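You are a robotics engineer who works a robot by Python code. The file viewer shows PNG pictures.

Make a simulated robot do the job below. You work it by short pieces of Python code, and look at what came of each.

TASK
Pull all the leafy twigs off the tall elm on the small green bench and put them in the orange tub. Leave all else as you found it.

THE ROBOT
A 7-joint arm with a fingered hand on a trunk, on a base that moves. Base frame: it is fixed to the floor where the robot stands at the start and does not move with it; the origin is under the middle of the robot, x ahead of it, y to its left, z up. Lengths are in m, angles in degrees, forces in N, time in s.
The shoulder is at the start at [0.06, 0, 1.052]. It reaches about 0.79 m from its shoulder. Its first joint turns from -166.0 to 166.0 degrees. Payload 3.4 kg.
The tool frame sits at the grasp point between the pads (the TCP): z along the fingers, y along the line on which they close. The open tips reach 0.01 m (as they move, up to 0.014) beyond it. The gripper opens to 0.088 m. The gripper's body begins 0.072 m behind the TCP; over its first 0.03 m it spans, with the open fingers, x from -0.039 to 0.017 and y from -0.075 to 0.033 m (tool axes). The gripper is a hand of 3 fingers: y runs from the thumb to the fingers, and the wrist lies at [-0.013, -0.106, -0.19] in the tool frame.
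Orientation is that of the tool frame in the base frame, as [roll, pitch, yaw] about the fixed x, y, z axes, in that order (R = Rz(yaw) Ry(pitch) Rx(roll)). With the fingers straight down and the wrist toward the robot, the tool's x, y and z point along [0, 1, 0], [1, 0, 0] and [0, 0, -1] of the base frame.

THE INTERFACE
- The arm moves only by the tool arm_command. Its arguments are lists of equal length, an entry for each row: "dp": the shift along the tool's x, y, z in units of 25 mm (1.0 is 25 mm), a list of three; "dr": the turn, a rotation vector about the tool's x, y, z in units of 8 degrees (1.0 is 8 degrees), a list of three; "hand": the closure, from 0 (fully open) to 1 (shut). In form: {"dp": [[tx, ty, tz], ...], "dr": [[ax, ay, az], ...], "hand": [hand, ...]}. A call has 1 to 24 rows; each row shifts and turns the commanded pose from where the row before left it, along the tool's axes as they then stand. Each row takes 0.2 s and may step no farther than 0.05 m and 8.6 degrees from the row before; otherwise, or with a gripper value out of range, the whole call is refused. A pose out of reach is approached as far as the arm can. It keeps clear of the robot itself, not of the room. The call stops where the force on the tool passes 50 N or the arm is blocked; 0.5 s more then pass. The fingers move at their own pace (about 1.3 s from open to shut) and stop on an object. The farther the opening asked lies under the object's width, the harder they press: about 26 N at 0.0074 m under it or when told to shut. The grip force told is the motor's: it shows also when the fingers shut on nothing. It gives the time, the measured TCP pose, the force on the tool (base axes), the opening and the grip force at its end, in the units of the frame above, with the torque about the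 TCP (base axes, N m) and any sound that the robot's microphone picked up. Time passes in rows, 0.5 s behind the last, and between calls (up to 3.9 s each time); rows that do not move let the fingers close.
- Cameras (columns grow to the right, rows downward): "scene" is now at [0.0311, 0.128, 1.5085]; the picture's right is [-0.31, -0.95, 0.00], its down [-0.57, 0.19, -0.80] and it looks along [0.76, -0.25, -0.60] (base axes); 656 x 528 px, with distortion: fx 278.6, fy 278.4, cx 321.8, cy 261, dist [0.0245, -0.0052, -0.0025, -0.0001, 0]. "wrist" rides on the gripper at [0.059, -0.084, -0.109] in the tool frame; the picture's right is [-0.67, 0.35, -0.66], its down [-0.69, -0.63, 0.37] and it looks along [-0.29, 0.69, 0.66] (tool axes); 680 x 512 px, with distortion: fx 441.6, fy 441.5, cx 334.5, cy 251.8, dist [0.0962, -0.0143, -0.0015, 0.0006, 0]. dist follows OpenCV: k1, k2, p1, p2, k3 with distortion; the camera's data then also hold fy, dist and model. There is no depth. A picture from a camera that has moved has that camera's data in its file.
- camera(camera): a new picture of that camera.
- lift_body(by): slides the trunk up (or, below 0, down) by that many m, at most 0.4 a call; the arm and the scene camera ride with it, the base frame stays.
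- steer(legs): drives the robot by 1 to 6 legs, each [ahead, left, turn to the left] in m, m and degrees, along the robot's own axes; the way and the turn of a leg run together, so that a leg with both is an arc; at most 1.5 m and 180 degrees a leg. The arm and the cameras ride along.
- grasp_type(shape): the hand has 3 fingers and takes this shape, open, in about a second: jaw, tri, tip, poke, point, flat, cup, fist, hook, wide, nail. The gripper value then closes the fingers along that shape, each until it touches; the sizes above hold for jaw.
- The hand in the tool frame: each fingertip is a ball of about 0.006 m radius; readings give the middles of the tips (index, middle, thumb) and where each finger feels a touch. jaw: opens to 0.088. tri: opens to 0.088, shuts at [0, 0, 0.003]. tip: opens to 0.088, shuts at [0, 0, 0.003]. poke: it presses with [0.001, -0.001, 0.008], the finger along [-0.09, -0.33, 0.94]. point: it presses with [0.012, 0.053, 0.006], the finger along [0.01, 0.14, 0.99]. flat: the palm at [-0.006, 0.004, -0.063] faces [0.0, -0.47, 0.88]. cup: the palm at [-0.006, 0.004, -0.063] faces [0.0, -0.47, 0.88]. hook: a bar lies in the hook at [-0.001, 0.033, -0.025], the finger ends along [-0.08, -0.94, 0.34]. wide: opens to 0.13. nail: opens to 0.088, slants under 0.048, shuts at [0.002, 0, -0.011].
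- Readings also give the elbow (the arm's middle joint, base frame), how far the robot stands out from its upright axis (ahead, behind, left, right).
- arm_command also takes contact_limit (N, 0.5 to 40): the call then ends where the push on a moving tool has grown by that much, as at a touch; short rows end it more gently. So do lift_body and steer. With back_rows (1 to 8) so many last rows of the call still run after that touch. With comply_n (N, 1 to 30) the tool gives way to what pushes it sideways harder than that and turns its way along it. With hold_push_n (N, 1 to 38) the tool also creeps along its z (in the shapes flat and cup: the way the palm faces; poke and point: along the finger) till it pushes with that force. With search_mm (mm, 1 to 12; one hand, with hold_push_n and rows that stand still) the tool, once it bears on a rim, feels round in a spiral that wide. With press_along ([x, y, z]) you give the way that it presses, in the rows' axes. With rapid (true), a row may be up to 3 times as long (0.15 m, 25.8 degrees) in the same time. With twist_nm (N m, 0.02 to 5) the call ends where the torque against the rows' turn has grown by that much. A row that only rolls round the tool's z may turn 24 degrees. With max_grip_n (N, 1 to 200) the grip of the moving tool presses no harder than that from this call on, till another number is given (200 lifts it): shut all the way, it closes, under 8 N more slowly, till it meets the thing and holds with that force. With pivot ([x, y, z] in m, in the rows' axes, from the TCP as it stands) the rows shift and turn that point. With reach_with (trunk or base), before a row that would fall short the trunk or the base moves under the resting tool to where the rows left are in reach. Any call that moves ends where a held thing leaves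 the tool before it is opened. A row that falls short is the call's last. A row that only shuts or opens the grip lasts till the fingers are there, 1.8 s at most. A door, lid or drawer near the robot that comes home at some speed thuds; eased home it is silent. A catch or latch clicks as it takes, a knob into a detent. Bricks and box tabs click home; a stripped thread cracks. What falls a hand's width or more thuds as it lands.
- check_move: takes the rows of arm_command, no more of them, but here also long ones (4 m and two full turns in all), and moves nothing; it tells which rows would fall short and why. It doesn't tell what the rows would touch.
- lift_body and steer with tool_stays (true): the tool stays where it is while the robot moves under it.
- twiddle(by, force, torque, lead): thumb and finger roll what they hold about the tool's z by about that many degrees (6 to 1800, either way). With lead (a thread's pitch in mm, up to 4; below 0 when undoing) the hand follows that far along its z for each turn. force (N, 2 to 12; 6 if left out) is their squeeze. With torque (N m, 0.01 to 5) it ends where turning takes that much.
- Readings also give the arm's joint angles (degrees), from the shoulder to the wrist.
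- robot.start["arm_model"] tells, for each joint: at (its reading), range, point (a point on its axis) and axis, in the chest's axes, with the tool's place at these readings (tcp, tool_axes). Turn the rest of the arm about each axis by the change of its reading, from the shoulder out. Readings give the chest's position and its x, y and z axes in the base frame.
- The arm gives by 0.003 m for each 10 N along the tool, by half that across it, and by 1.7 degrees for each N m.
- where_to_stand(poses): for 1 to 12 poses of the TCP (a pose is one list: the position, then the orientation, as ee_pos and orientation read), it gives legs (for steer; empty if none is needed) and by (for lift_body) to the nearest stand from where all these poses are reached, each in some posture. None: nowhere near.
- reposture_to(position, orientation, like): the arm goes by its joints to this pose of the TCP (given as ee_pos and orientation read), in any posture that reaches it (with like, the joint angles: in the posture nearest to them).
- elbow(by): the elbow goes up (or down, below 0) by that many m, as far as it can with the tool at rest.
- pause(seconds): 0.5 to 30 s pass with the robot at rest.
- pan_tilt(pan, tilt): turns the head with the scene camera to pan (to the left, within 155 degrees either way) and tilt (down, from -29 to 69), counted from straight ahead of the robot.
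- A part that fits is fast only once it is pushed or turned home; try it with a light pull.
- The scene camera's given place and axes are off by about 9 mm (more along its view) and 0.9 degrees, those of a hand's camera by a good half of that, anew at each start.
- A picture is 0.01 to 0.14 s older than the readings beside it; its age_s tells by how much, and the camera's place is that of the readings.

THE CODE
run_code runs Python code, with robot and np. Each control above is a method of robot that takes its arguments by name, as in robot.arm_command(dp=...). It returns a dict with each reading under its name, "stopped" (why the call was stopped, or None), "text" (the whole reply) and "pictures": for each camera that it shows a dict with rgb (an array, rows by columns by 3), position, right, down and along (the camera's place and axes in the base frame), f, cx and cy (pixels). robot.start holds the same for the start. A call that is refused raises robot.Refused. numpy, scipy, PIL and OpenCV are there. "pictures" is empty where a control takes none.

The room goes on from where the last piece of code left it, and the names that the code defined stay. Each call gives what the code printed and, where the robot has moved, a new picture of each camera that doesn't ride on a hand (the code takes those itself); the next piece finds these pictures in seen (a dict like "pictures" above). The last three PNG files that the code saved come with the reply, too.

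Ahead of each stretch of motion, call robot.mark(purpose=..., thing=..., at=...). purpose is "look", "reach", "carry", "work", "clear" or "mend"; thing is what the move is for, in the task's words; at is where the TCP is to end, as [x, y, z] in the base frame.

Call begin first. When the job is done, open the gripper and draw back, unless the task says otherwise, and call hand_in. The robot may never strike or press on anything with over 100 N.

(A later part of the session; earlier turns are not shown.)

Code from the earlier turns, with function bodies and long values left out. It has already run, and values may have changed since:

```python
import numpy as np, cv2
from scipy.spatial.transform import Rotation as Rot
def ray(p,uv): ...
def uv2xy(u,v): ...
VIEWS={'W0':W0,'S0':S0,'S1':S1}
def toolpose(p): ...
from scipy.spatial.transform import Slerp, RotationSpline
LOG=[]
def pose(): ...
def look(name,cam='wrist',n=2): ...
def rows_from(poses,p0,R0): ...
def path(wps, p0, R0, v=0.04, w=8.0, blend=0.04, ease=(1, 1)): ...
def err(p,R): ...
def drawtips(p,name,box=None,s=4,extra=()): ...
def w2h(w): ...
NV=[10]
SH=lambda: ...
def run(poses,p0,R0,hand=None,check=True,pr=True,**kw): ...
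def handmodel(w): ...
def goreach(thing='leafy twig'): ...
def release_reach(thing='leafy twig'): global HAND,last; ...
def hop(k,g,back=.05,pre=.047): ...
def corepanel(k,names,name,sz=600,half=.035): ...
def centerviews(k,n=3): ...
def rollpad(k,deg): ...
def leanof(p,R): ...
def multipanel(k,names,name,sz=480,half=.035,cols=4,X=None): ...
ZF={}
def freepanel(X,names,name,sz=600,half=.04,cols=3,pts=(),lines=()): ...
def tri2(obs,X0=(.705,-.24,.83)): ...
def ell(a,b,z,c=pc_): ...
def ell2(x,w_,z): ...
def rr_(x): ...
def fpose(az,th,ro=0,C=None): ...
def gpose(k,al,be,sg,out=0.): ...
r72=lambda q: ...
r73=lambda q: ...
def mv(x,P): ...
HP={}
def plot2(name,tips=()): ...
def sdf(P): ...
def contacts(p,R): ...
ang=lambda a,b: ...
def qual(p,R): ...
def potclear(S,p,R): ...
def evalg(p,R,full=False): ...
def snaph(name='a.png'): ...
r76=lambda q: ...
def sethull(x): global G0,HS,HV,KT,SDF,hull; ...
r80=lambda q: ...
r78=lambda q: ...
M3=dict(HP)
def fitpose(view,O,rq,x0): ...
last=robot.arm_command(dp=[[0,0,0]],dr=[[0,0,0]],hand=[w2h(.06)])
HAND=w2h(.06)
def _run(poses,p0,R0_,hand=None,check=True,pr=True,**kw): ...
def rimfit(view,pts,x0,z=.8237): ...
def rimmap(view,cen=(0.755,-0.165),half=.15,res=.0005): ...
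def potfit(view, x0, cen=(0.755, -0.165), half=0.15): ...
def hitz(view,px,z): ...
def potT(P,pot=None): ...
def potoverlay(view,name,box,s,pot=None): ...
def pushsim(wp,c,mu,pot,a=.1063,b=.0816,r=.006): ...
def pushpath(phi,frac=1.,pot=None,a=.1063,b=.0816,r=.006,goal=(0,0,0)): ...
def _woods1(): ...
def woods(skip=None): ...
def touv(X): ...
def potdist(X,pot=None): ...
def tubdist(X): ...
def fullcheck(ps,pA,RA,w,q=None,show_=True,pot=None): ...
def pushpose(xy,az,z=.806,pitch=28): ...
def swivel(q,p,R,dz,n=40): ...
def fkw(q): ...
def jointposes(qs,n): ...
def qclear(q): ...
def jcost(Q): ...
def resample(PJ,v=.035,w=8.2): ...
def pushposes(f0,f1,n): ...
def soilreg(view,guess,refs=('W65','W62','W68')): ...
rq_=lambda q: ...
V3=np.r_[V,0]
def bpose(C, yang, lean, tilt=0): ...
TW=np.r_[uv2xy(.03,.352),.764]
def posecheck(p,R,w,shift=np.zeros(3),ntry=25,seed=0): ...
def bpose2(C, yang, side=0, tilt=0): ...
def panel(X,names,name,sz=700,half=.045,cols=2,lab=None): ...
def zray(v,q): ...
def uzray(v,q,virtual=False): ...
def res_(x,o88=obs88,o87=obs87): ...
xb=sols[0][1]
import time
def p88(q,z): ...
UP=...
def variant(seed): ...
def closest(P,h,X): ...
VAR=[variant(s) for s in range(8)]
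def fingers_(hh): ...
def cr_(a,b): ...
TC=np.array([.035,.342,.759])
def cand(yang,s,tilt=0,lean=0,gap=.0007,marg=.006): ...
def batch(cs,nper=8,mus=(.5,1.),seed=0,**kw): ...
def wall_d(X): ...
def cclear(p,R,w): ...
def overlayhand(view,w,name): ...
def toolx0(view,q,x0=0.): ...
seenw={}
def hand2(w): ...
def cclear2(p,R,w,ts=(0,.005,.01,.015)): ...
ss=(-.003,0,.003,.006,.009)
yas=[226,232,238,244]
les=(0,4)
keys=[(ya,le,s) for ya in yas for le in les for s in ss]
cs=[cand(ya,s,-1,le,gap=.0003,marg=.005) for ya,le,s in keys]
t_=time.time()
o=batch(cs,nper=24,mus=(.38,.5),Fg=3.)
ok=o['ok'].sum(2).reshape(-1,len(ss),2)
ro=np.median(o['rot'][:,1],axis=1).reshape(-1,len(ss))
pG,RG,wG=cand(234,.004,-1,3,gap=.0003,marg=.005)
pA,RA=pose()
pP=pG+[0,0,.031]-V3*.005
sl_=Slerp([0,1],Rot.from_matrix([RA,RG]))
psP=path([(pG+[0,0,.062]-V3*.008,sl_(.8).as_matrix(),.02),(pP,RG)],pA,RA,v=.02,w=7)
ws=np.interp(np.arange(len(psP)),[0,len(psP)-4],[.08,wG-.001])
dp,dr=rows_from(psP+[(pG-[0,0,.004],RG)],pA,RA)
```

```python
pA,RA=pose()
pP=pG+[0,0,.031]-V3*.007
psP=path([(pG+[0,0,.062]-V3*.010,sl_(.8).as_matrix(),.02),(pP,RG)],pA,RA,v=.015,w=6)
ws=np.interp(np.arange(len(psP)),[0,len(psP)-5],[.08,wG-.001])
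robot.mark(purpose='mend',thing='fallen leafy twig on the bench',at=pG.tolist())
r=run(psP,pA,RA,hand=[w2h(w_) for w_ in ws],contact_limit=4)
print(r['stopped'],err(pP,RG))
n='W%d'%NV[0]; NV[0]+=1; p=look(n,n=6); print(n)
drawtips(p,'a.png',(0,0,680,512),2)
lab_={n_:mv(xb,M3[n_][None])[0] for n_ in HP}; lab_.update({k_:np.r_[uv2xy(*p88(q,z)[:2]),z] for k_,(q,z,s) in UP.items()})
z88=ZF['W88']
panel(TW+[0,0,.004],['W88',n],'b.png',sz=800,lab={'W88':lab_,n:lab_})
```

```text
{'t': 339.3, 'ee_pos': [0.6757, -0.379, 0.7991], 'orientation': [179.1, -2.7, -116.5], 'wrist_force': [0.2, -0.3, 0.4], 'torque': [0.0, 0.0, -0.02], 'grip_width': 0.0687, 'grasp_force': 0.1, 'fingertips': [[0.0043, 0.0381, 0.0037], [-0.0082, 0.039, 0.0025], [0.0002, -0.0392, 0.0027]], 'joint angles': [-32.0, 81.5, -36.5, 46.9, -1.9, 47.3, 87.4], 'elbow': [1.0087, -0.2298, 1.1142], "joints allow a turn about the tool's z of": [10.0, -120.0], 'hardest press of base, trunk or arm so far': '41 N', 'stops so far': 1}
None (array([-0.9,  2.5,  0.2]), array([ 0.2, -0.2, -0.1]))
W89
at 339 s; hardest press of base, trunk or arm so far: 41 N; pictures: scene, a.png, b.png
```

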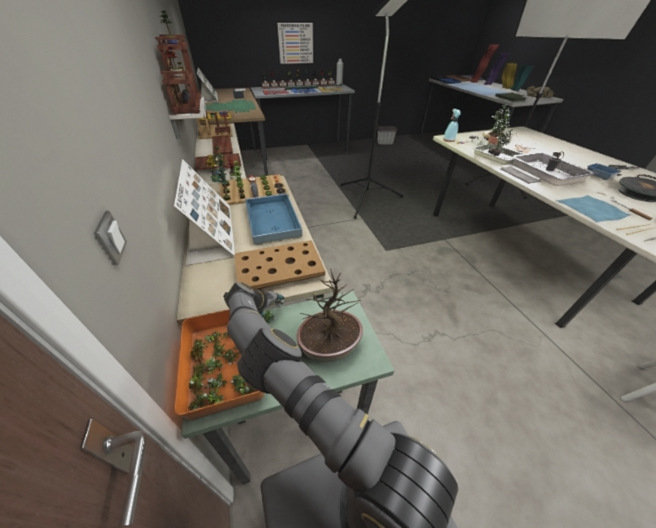

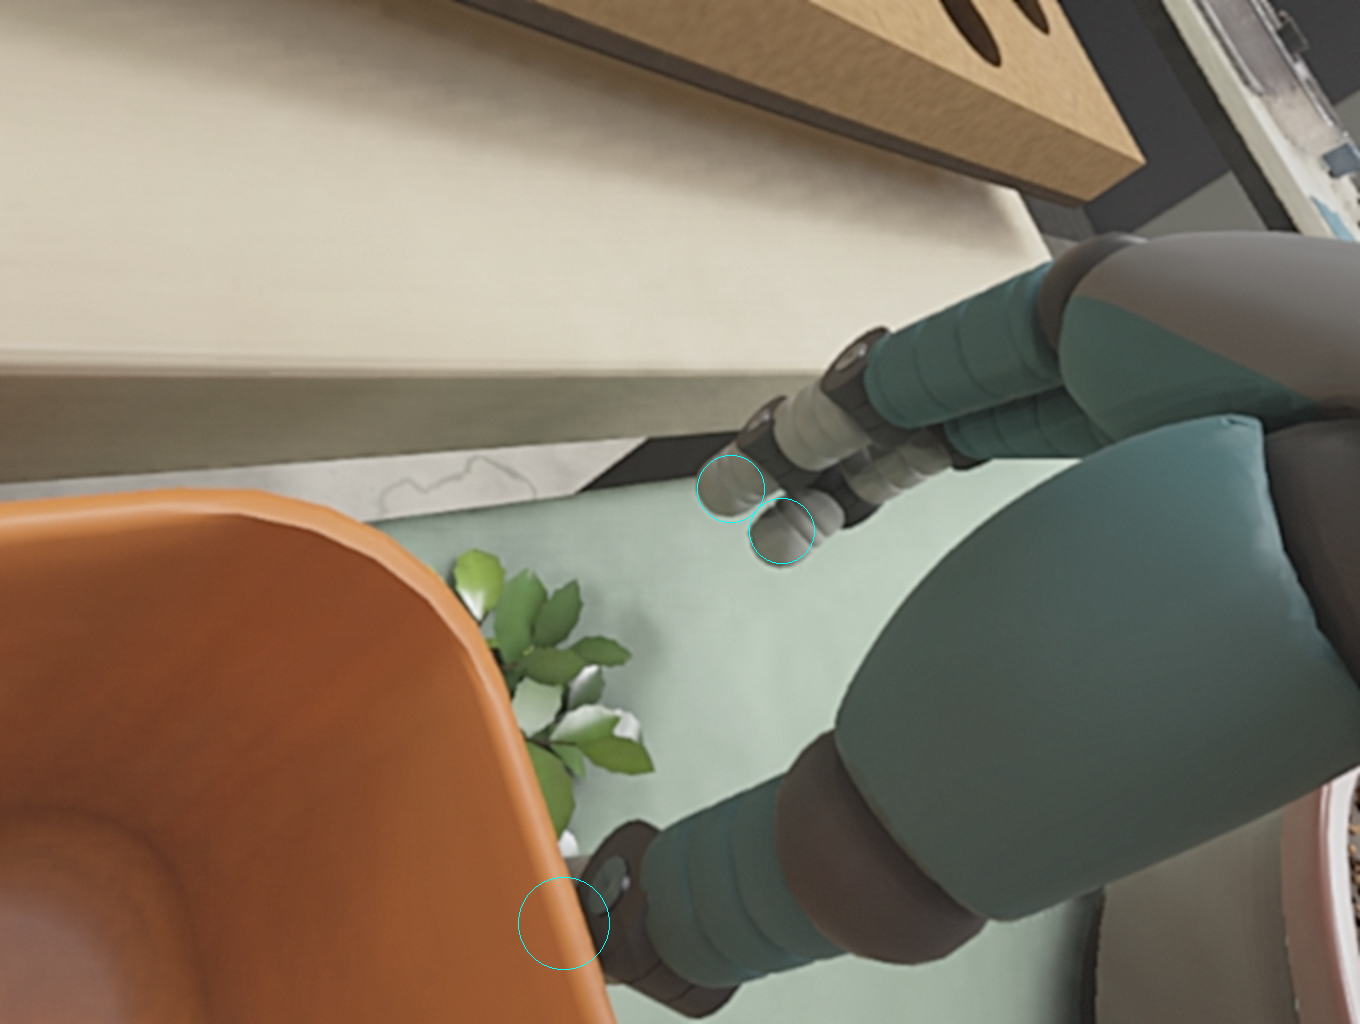

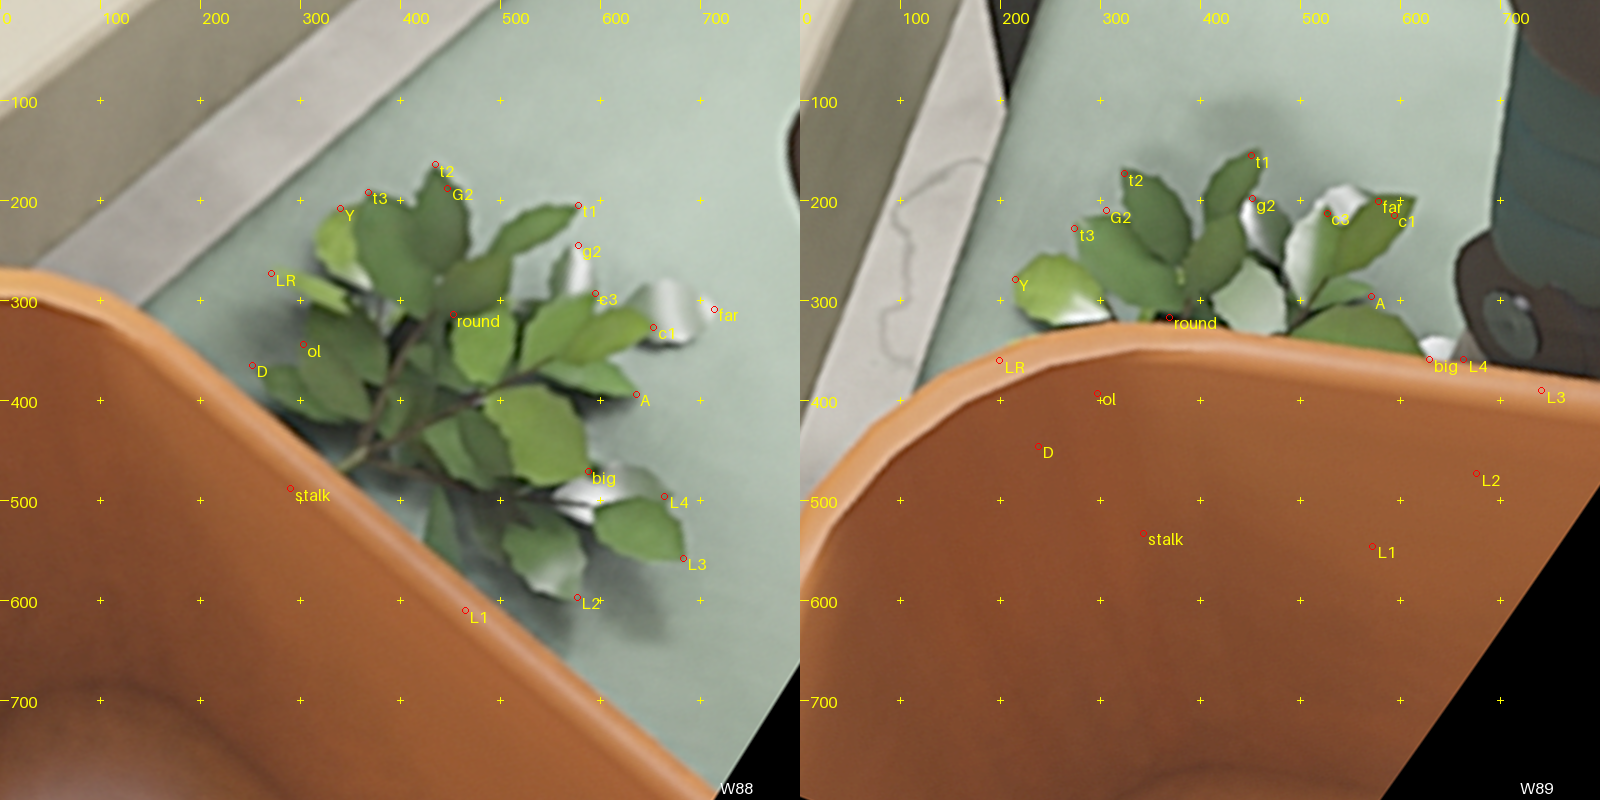

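```python
for z in(.815,.821,.827):
    print(z,'W88',[touv(hitz('W88',q,z)[None])[0][:2].round(4).tolist() for q in((196,285),(150,410),(117,505))],'W89',[touv(hitz('W89',q,z)[None])[0][:2].round(4).tolist() for q in((260,360),(287,438),(305,503))])
for z in(.785,.79,.795,.80):
    print(z,'slab W88',[touv(hitz('W88',q,z)[None])[0][:2].round(4).tolist() for q in((200,211.5),(420,337))],'W89',[touv(hitz('W89',q,z)[None])[0][:2].round(4).tolist() for q in((150,186.5),(350,186.5))])
for z in(.754,.757,.76):
    print(z,'edge W88',[touv(hitz('W88',q,z)[None])[0][:2].round(4).tolist() for q in((200,284.5),(390,373))],'W89',[touv(hitz('W89',q,z)[None])[0][:2].round(4).tolist() for q in((190,260),(290,246))])
for nm,a,b in(('t1',(578,205),(455,150)),('t2',(435,165),(322,170)),('t3',(368,192),(277,222)),('c1',(654,327),(616,196)),('A',(637,396),(572,290)),('Y',(335,208),(213,283))):
    X,e=tri2({'W88':a,'W89':b},TW); print(nm,touv(X[None])[0].round(4),round(e,1))
pA,RA=pose(); print(touv(pA[None]),touv(np.array(last['fingertips'])@RA.T+pA).round(4)); print('goal tips',touv(np.array(last['fingertips'])@RG.T+pG).round(4))
```

```text
0.815 W88 [[0.0259, 0.3788], [0.0638, 0.3791], [0.0846, 0.3787]] W89 [[0.038, 0.3725], [0.0536, 0.3724], [0.0651, 0.3732]]
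0.821 W88 [[0.0291, 0.3808], [0.0652, 0.3811], [0.085, 0.3807]] W89 [[0.0383, 0.3765], [0.0528, 0.3764], [0.0634, 0.3771]]
0.827 W88 [[0.0323, 0.3828], [0.0666, 0.3831], [0.0853, 0.3827]] W89 [[0.0386, 0.3805], [0.0519, 0.3804], [0.0616, 0.381]]
0.785 slab W88 [[-0.022, 0.3774], [-0.0198, 0.2352]] W89 [[-0.0192, 0.3674], [-0.0185, 0.2831]]
0.79 slab W88 [[-0.0183, 0.3788], [-0.0162, 0.2412]] W89 [[-0.0164, 0.37], [-0.0157, 0.2896]]
0.795 slab W88 [[-0.0146, 0.3802], [-0.0126, 0.2472]] W89 [[-0.0135, 0.3727], [-0.0129, 0.2961]]
0.8 slab W88 [[-0.0109, 0.3816], [-0.009, 0.2532]] W89 [[-0.0107, 0.3753], [-0.0101, 0.3027]]
0.754 edge W88 [[-0.0077, 0.3569], [-0.0075, 0.2261]] W89 [[-0.007, 0.3457], [-0.007, 0.2988]]
0.757 edge W88 [[-0.0061, 0.3579], [-0.0059, 0.2293]] W89 [[-0.0059, 0.3474], [-0.006, 0.3015]]
0.76 edge W88 [[-0.0045, 0.359], [-0.0043, 0.2324]] W89 [[-0.0049, 0.3491], [-0.0049, 0.3042]]
t1 [0.0319 0.3244 0.779 ] 1.6
t2 [0.0182 0.3333 0.7831] 2.2
t3 [0.0146 0.3404 0.7819] 2.4
c1 [0.0503 0.3358 0.7877] 4.2
A [0.048  0.3309 0.7635] 3.7
Y [0.003  0.3344 0.7603] 1.5
[[0.0374 0.3315 0.7994]] [[0.0113 0.3033 0.7965]
 [0.0209 0.2952 0.7971]
 [0.0602 0.3633 0.7962]]
goal tips [[0.0122 0.3128 0.7658]
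 [0.0218 0.3047 0.7664]
 [0.0609 0.3729 0.7652]]
at 339 s; hardest press of base, trunk or arm so far: 41 N; pictures: none, as the robot has not moved
```

```python
pA,RA=pose()
pG2=pG-V3*.0005
tg=[(.9,.0275),(.45,.022),(.1,.016),(0,.011),(0,.0065),(0,.0035),(0,.0015),(0,.0003),(0,-.0007),(0,-.0017),(0,-.0027),(0,-.0037),(0,-.0047)]
dxy=np.r_[(pA-pG2)[:2],0]
psD=[(pG2+dxy*a+[0,0,h],RG) for a,h in tg]
print([tuple(np.round(np.array(cclear2(p_,R_,.066,ts=(0,))[:2])*1e3).astype(int).tolist()) for (p_,R_) in psD])
robot.mark(purpose='mend',thing='fallen leafy twig on the bench',at=(pG2-[0,0,.002]).tolist())
r=run(psD,pA,RA,contact_limit=2)
print(r['stopped'],r['touch'],err(pG2,RG))
pB,RB=pose(); print(touv(np.array(last['fingertips'])@RB.T+pB).round(4))
n='W%d'%NV[0]; NV[0]+=1; p=look(n,n=4); print(n)
drawtips(p,'a.png',(0,0,680,512),2)
panel(TW+[0,0,.004],[n],'b.png',sz=800,cols=1,lab={n:lab_})
```

```text
[(9, 10), (6, 10), (3, 10), (3, 10), (3, 10), (4, 10), (4, 10), (4, 10), (4, 10), (4, 10), (5, 10), (5, 10), (5, 10)]
{'stopped': "stopped in row 10: the force on the tool changed by as much as was asked; the commanded pose now lies on the row's line, as far along as the tool got", 't': 342.0, 'ee_pos': [0.6812, -0.3862, 0.77], 'orientation': [178.7, -3.0, -116.5], 'wrist_force': [-0.1, 1.3, 0.4], 'torque': [0.03, 0.01, 0.0], 'grip_width': 0.0652, 'grasp_force': 0.2, 'fingertips': [[0.0043, 0.0381, 0.0037], [-0.0082, 0.039, 0.0025], [-0.0002, -0.0398, 0.0017]], 'touch': [None, [-0.0135, 0.0406, 0.0098], None], 'joint angles': [-31.2, 87.8, -36.7, 39.9, -1.9, 48.5, 90.6], 'elbow': [1.0045, -0.2314, 1.084], "joints allow a turn about the tool's z of": [0.0, -120.0], 'hardest press of base, trunk or arm so far': '41 N', 'stops so far': 1, 'stopped in row 10': "the force on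 the tool changed by as much as was asked; the commanded pose now lies on the row's line, as far along as the tool got"}
stopped in row 10: the force on the tool changed by as much as was asked; the commanded pose now lies on the row's line, as far along as the tool got [None, [-0.0135, 0.0406, 0.0098], None] (array([-0.1, -0.5, -2.2]), array([-0.4, -0.1,  0. ]))
[[0.0127 0.3126 0.7682]
 [0.0223 0.3045 0.7688]
 [0.0621 0.373  0.7681]]
W90
at 342 s; hardest press of base, trunk or arm so far: 41 N; pictures: scene, a.png, b.png
```

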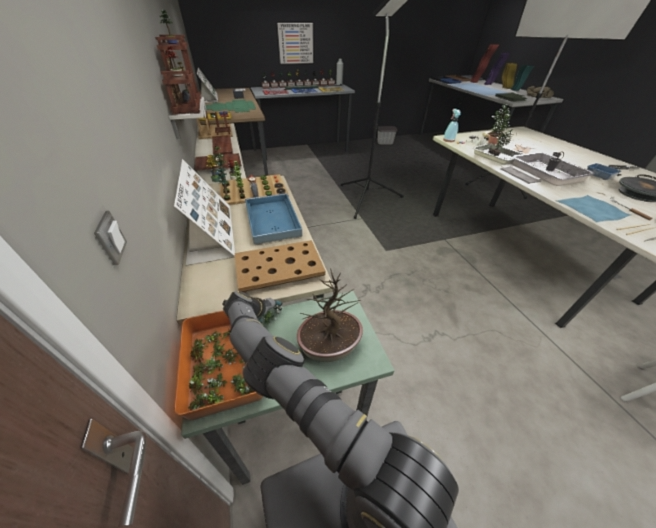

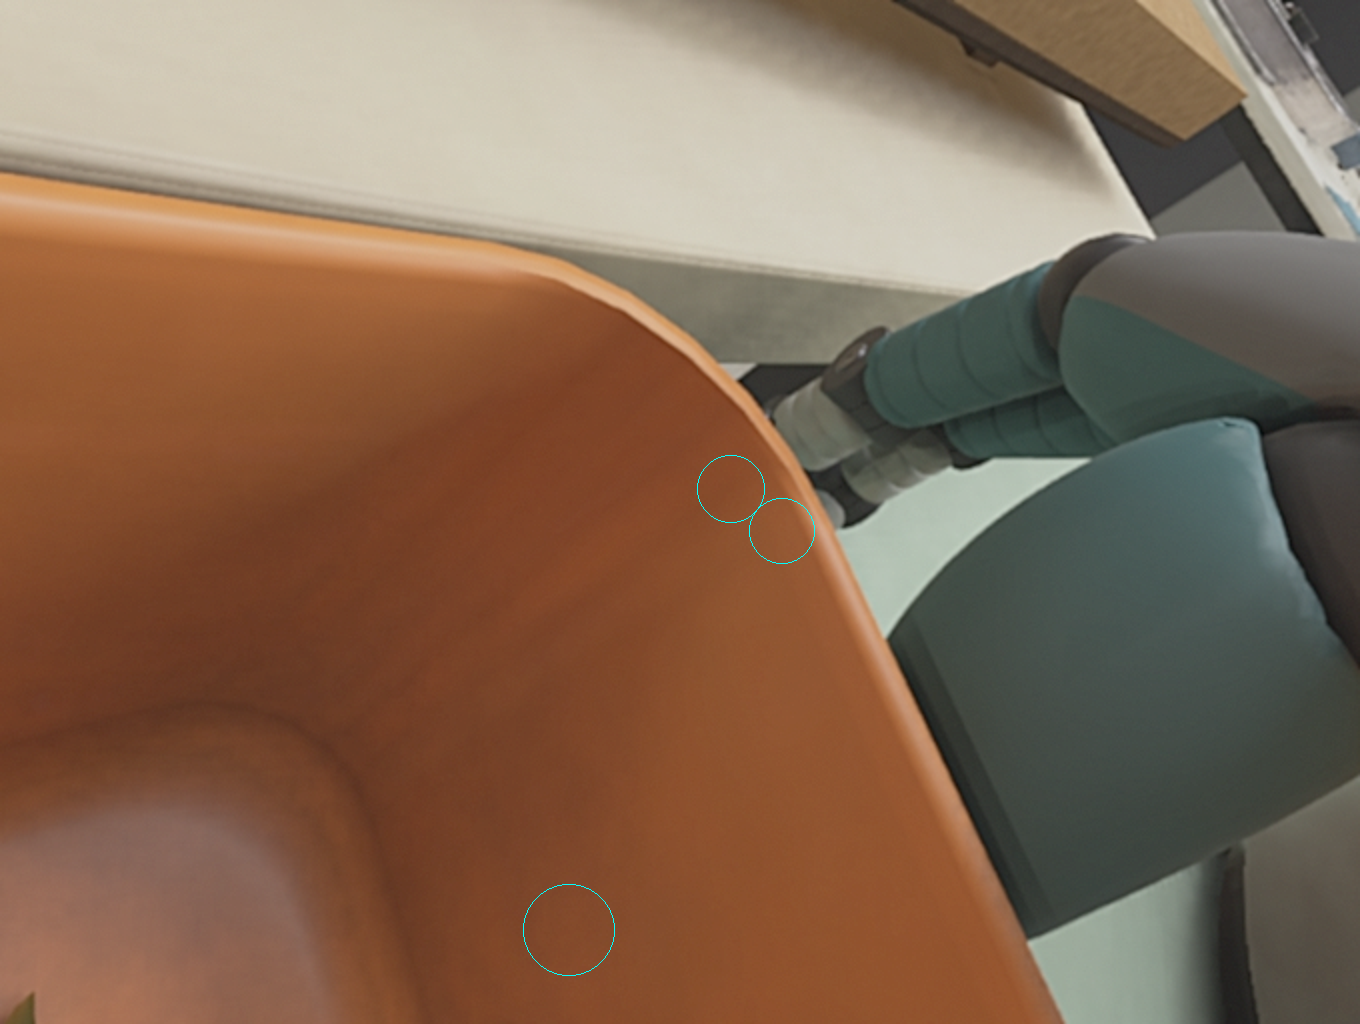

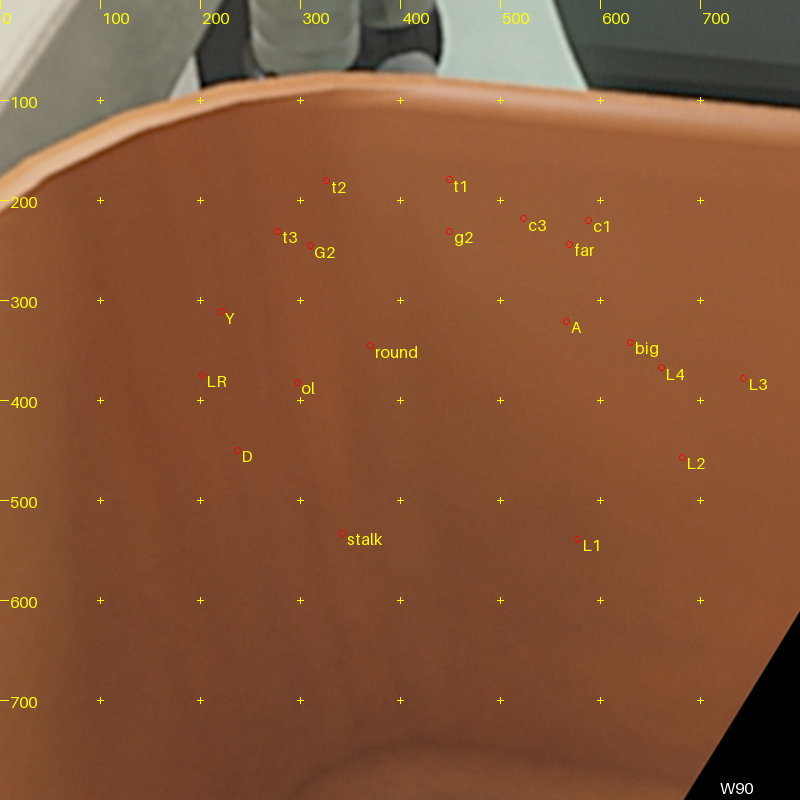

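```python
ps_=look('S24','scene',6)
pB,RB=pose(); tipsW=np.array(last['fingertips'])@RB.T+pB
freepanel(TW,['S24'],'a.png',sz=800,half=.09,cols=1,lines=[(np.array([t,t+[0,0,.01]]),'red') for t in tipsW])
pT,RT_=bpose2(np.r_[uv2xy(.078,.445),.812],202)
def carrypath(p0,R0_):
    sl_=Slerp([0,1],Rot.from_matrix([R0_,RT_]))
    lift=[(p0+[0,0,h]-V3*dv,R0_) for h,dv in((.003,0),(.009,.001),(.018,.003),(.03,.005))]
    rest=path([(np.r_[uv2xy(.048,.337),.875],sl_(.15).as_matrix(),.03),(np.r_[uv2xy(.078,.445),.875],sl_(.9).as_matrix(),.035),(pT,RT_)],*lift[-1],v=.02,w=6,ease=(0,1))
    return lift+rest
psC=carrypath(pB,RB); a_,_=fullcheck(psC,pB,RB,.05)
twP=np.array([np.r_[uv2xy(*(q+TC)[:2]),(q+TC)[2]] for q in VAR[0][2]]); twT=(twP-pB)@RB
print('twig-tub',[int(np.abs(tubdist(twT@R_.T+p_)).min()*1e3) for p_,R_ in psC]); print('hand-tub',[int(cclear2(p_,R_,.05,ts=(0,))[0]*1e3) for p_,R_ in psC])
dp,dr=rows_from(psC,pB,RB); print(len(dp),robot.check_move(dp=dp,dr=dr,hand=[HAND]*len(dp))['text'])
print('open in tub',(tubdist(handmodel(.07)[:,:3]@RT_.T+pT)-handmodel(.07)[:,3]).min())
```

```text
rows 17 min mm wood/pot/tub/bench/wall/handle [ 79.  96.   5.   6.  25. 118.] ikerr 0.0002
   [ 79  96   5   6 112 136] [-32  86 -37  43  -2  47  91] [0.4  0.36 1.09]
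   [ 84  99   9  18 114 138] [-33  84 -37  46  -2  47  90] [0.4  0.36 1.1 ]
   [ 97 105  16  43 117 146] [-34  79 -37  51  -2  46  87] [0.4  0.36 1.13]
   [100 111  29  80 117 160] [-36  71 -37  59  -3  44  83] [0.41 0.37 1.16]
   [114 125  43 106  99 166] [-39  66 -37  64  -5  42  79] [0.43 0.38 1.18]
   [135 147  47 109  68 159] [-42  63 -35  67  -6  39  74] [0.44 0.38 1.19]
   [154 170  45 106  40 150] [-44  62 -32  68  -8  35  70] [0.44 0.39 1.2 ]
   [157 179  30  79  26 131] [-44  65 -31  67  -8  32  69] [0.44 0.39 1.18]
   [153 176  17  52  26 119] [-44  69 -30  66  -8  30  69] [0.44 0.4  1.17]
   [153 175  17  49  26 118] [-44  69 -30  65  -8  29  69] [0.44 0.4  1.17]
twig-tub [21, 22, 24, 26, 26, 26, 34, 41, 43, 41, 42, 45, 44, 35, 29, 29, 30]
hand-tub [3, 3, 5, 7, 11, 17, 29, 39, 43, 45, 44, 44, 44, 39, 30, -75, -75]
17 every row is in reach
fingertips at the last pose, as now bent (base frame): [[0.727, -0.47, 0.812], [0.724, -0.456, 0.812], [0.804, -0.458, 0.814]]
open in tub 0.007554969190465894
at 342 s; hardest press of base, trunk or arm so far: 41 N; pictures: scene, a.png
```

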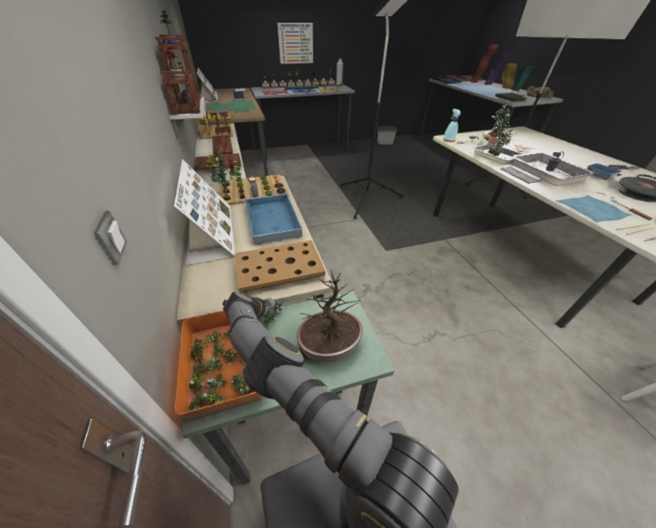

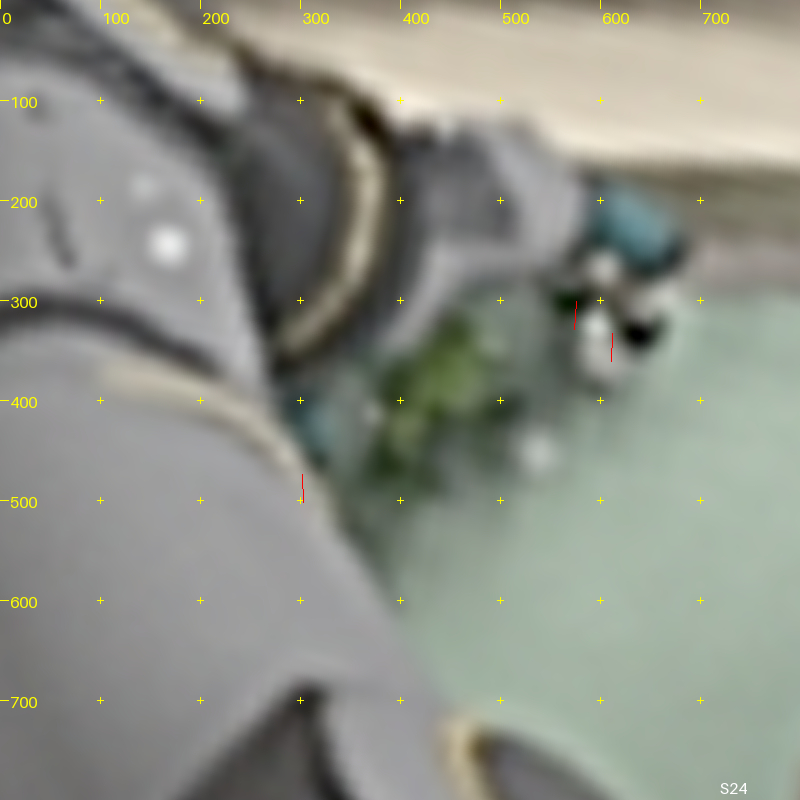

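```python
KEYS=('t','stopped','grip_width','grasp_force','touch','fingertips','heard','wrist_force')
robot.mark(purpose='mend',thing='fallen leafy twig on the bench',at=pB.tolist())
last=robot.arm_command(dp=[[0,0,0]],dr=[[0,0,0]],hand=[1.],max_grip_n=3.5); HAND=1.; LOG.append(last); print({k:last.get(k) for k in KEYS})
def held(r): 
    t=r.get('touch') or [None]*3
    return t[2] is not None and (t[0] is not None or t[1] is not None) and r['grasp_force']>2.4 and r['grip_width']>.008
for i in range(2):
    if held(last) or last['grip_width']<.008: break
    last=robot.arm_command(dp=[[0,0,0]]*2,dr=[[0,0,0]]*2,hand=[1.]*2); LOG.append(last); print({k:last.get(k) for k in KEYS})
if held(last):
    robot.mark(purpose='carry',thing='leafy twig to the orange tub',at=pT.tolist())
    r=run(psC,pB,RB,hand=1.,check=False,pr=False); print({k:last.get(k) for k in KEYS+('ee_pos',)})
n='W%d'%NV[0]; NV[0]+=1; p=look(n,n=1); print(n); drawtips(p,'a.png',(0,0,680,512),2)
```

```text
{'t': 343.6, 'stopped': None, 'grip_width': 0.0453, 'grasp_force': 3.3, 'touch': [None, [-0.0072, 0.0216, 0.0068], [-0.0026, -0.0266, 0.0058]], 'fingertips': [[0.0047, 0.0306, 0.0028], [-0.0091, 0.0259, 0.0037], [0.0, -0.0306, 0.0033]], 'heard': None, 'wrist_force': [0.9, -0.4, 2.7]}
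{'t': 344.9, 'stopped': 'stopped in row 5: the held thing left the tool; the commanded pose is now the measured one', 'grip_width': 0.0297, 'grasp_force': 3.5, 'touch': None, 'fingertips': [[0.0049, 0.0229, 0.0027], [-0.0086, 0.0184, 0.0033], [-0.0005, -0.0199, 0.0027]], 'heard': None, 'wrist_force': [0.3, 0.5, -0.1], 'ee_pos': [0.6809, -0.3864, 0.7831]}
W91
at 345 s; hardest press of base, trunk or arm so far: 41 N; pictures: scene, a.png
```

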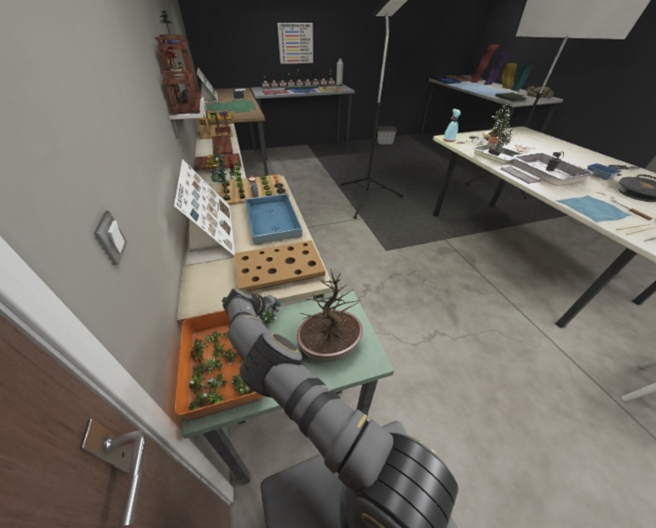

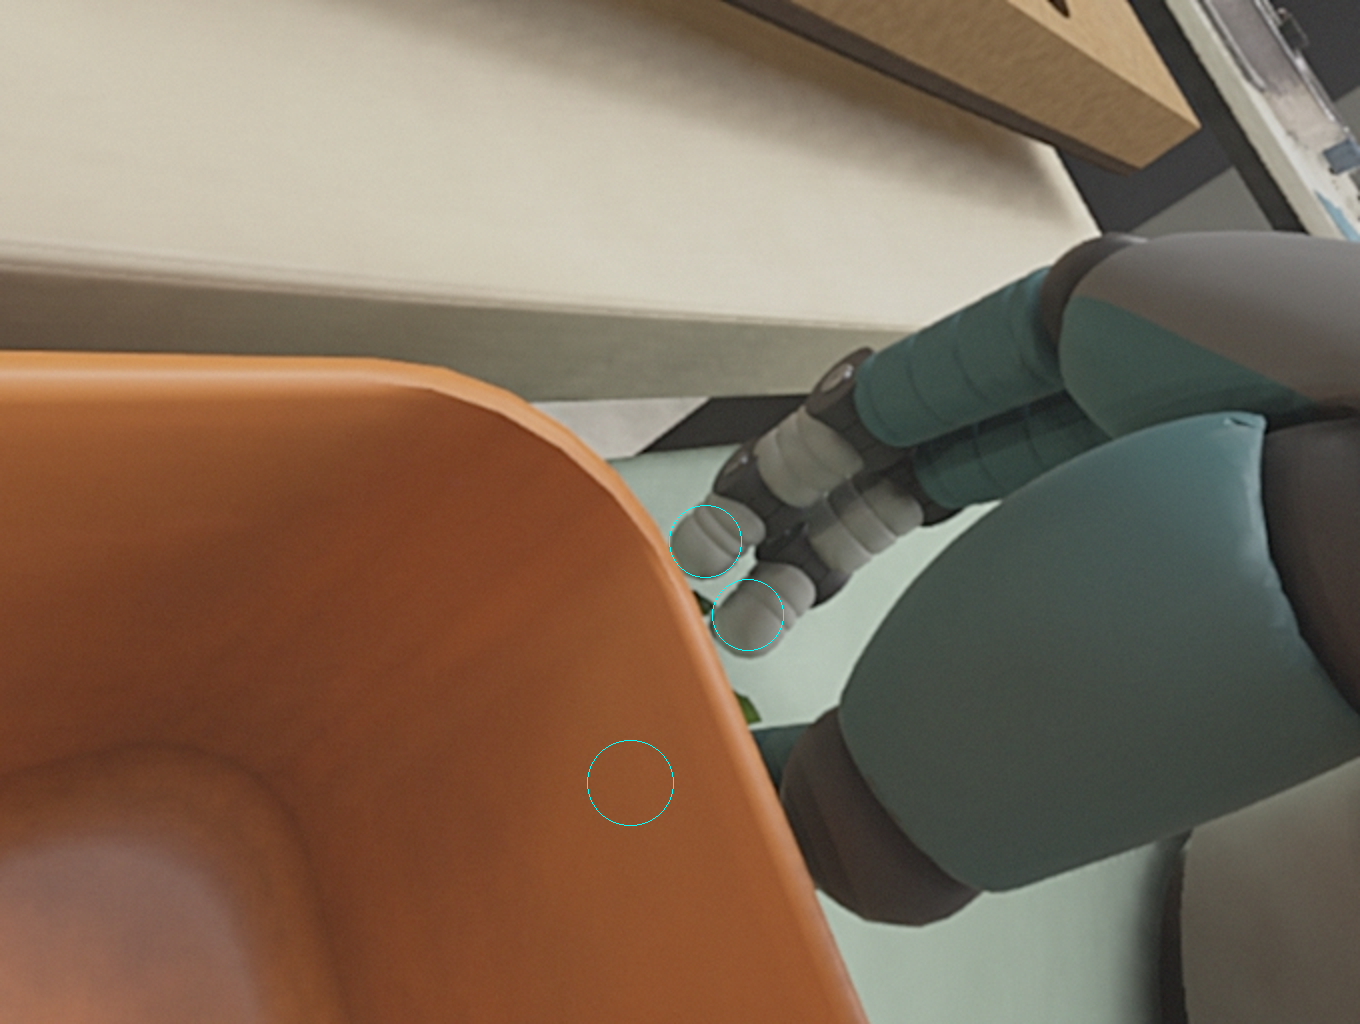

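```python
p=look('W91',n=6); ps_=look('S25','scene',6); print({k:last.get(k) for k in KEYS})
for k_,X in {'t1':(0.0319,0.3244,0.779),'t2':(0.0182,0.3333,0.7831),'t3':(0.0146,0.3404,0.7819),'c1':(0.0503,0.3358,0.7877)}.items(): lab_[k_]=np.r_[uv2xy(*X[:2]),X[2]]
panel(TW+[0,0,.008]-V3*.015,['W89','W91'],'b.png',sz=800,half=.035,lab={'W89':lab_,'W91':lab_})
panel(TW,['S20','S24','S25'],'a.png',sz=560,half=.07,cols=3,lab={k:{j:lab_[j] for j in('far','Y','L3','stalk','t2')} for k in('S20','S24','S25')})
# grips on the tree, for the shape's thickness
for l in LOG:
    if l.get('touch') and l['grasp_force']>2 and l['grip_width']>.004:
        tt=[None if t is None else np.round((np.array(t)-np.array(f))*1e3).astype(int).tolist() for t,f in zip(l['touch'],l['fingertips'])]
        print(l['t'],l['grip_width'],l['grasp_force'],tt,[round(f[1]*1e3) for f in l['fingertips']],l['wrist_force'],(l['stopped'] or '')[:40])
```

```text
{'t': 344.9, 'stopped': 'stopped in row 5: the held thing left the tool; the commanded pose is now the measured one', 'grip_width': 0.0297, 'grasp_force': 3.5, 'touch': None, 'fingertips': [[0.0049, 0.0229, 0.0027], [-0.0086, 0.0184, 0.0033], [-0.0005, -0.0199, 0.0027]], 'heard': None, 'wrist_force': [0.3, 0.5, -0.1]}
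27.9 0.0095 10.7 [[-1, -3, -1], [0, -4, -2], [-1, 5, 0]] [6, 7, -12] [0.8, -0.1, -0.4] 
39.7 0.0169 4.8 [[-1, -4, -1], [0, -4, -1], [0, 5, 0]] [12, 14, -18] [0.1, 0.6, -0.2] 
49.9 0.0133 5.1 [[0, -4, -2], [1, -4, 0], [0, 5, 0]] [12, 13, -15] [-0.1, 0.0, -0.1] 
53.0 0.0139 4.8 [[-2, -4, -2], [1, -3, -1], [-1, 4, -2]] [12, 13, -15] [0.5, -0.7, 0.0] 
65.0 0.0155 4.9 [[-1, -4, 0], [0, -5, -1], [0, 6, 2]] [12, 13, -16] [0.4, -0.3, 0.0] 
69.6 0.0159 4.9 [[0, -5, 0], [0, -4, -1], [-1, 6, 0]] [12, 13, -16] [0.4, 0.0, -0.2] 
84.0 0.0115 5.1 [[0, -4, 0], [-1, -4, 1], [0, 5, -1]] [5, 6, -23] [1.0, -0.4, -0.9] 
98.2 0.0129 4.6 [[-1, -5, 0], [1, -4, -1], [1, 4, 0]] [9, 10, -17] [0.4, 0.2, 0.7] 
110.1 0.0144 5.0 [[0, -4, -3], [0, -3, -2], [-2, 3, 0]] [10, 11, -17] [-0.7, -0.6, 0.1] stopped in row 3: the force on the tool 
115.3 0.0153 4.6 [[-1, -4, -1], [0, -4, -2], [-1, 5, -2]] [10, 12, -17] [-0.2, 1.3, 0.1] 
131.8 0.0143 5.5 [[-1, -3, -1], [1, -5, -1], [1, 4, -1]] [11, 12, -18] [-0.1, -0.4, 0.0] 
148.6 0.0113 6.2 [[0, -5, 0], [1, -5, 0], [0, 4, 0]] [8, 7, -18] [0.7, -0.4, -0.2] 
165.9 0.0159 6.3 [[0, -3, -1], [1, -4, -1], [1, 5, -1]] [13, 14, -14] [0.1, -0.1, -0.3] 
182.8 0.0147 5.7 [[1, -3, 0], [2, -5, -1], [0, 5, -1]] [12, 10, -18] [0.0, 0.2, -0.2] 
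198.9 0.0118 6.0 [[0, -4, 0], [0, -5, 0], [0, 4, 0]] [11, 11, -18] [0.4, 0.1, 0.4] 
210.6 0.0155 5.8 [[1, -3, -1], [1, -4, -1], [1, 5, 1]] [12, 10, -18] [-0.2, -0.3, 0.0] 
215.5 0.0155 6.9 [[1, -4, 1], [1, -4, 0], [1, 4, 0]] [12, 10, -17] [0.0, 0.0, 0.2] 
232.8 0.0142 5.5 [[1, -5, -2], [1, -5, 0], [0, 4, 0]] [12, 12, -14] [0.8, -1.3, 0.3] 
235.4 0.0142 6.0 [[0, -4, -2], [0, -4, 0], [-2, 4, 0]] [12, 11, -14] [0.4, -0.5, 0.6] 
245.1 0.0098 6.1 [[0, -4, 0], [1, -3, 0], [-1, 5, -2]] [12, 9, -13] [-1.1, -0.3, -0.9] 
247.6 0.0097 6.3 [[0, -4, 1], [1, -2, -1], [-2, 5, -1]] [12, 9, -13] [-0.3, 0.5, -0.1] 
258.8 0.0131 6.0 [[1, -4, 0], [1, -3, 0], [0, 5, 0]] [11, 9, -15] [0.6, 0.6, -0.6] 
271.1 0.0142 5.5 [[-1, -5, 0], [0, -5, -1], [0, 4, -1]] [12, 10, -16] [0.3, 0.7, 0.1] 
283.2 0.0097 6.4 [[1, -4, 0], [0, -6, -2], [0, 1, -1]] [6, 6, -17] [0.1, 0.3, 0.1] 
296.7 0.0111 6.5 [[1, -3, -1], [2, -3, -1], [0, 5, -1]] [13, 6, -15] [0.3, -0.4, 0.4] 
343.6 0.0453 3.3 [None, [2, -4, 3], [-3, 4, 2]] [31, 26, -31] [0.9, -0.4, 2.7]
at 345 s; hardest press of base, trunk or arm so far: 41 N; pictures: b.png, a.png
```

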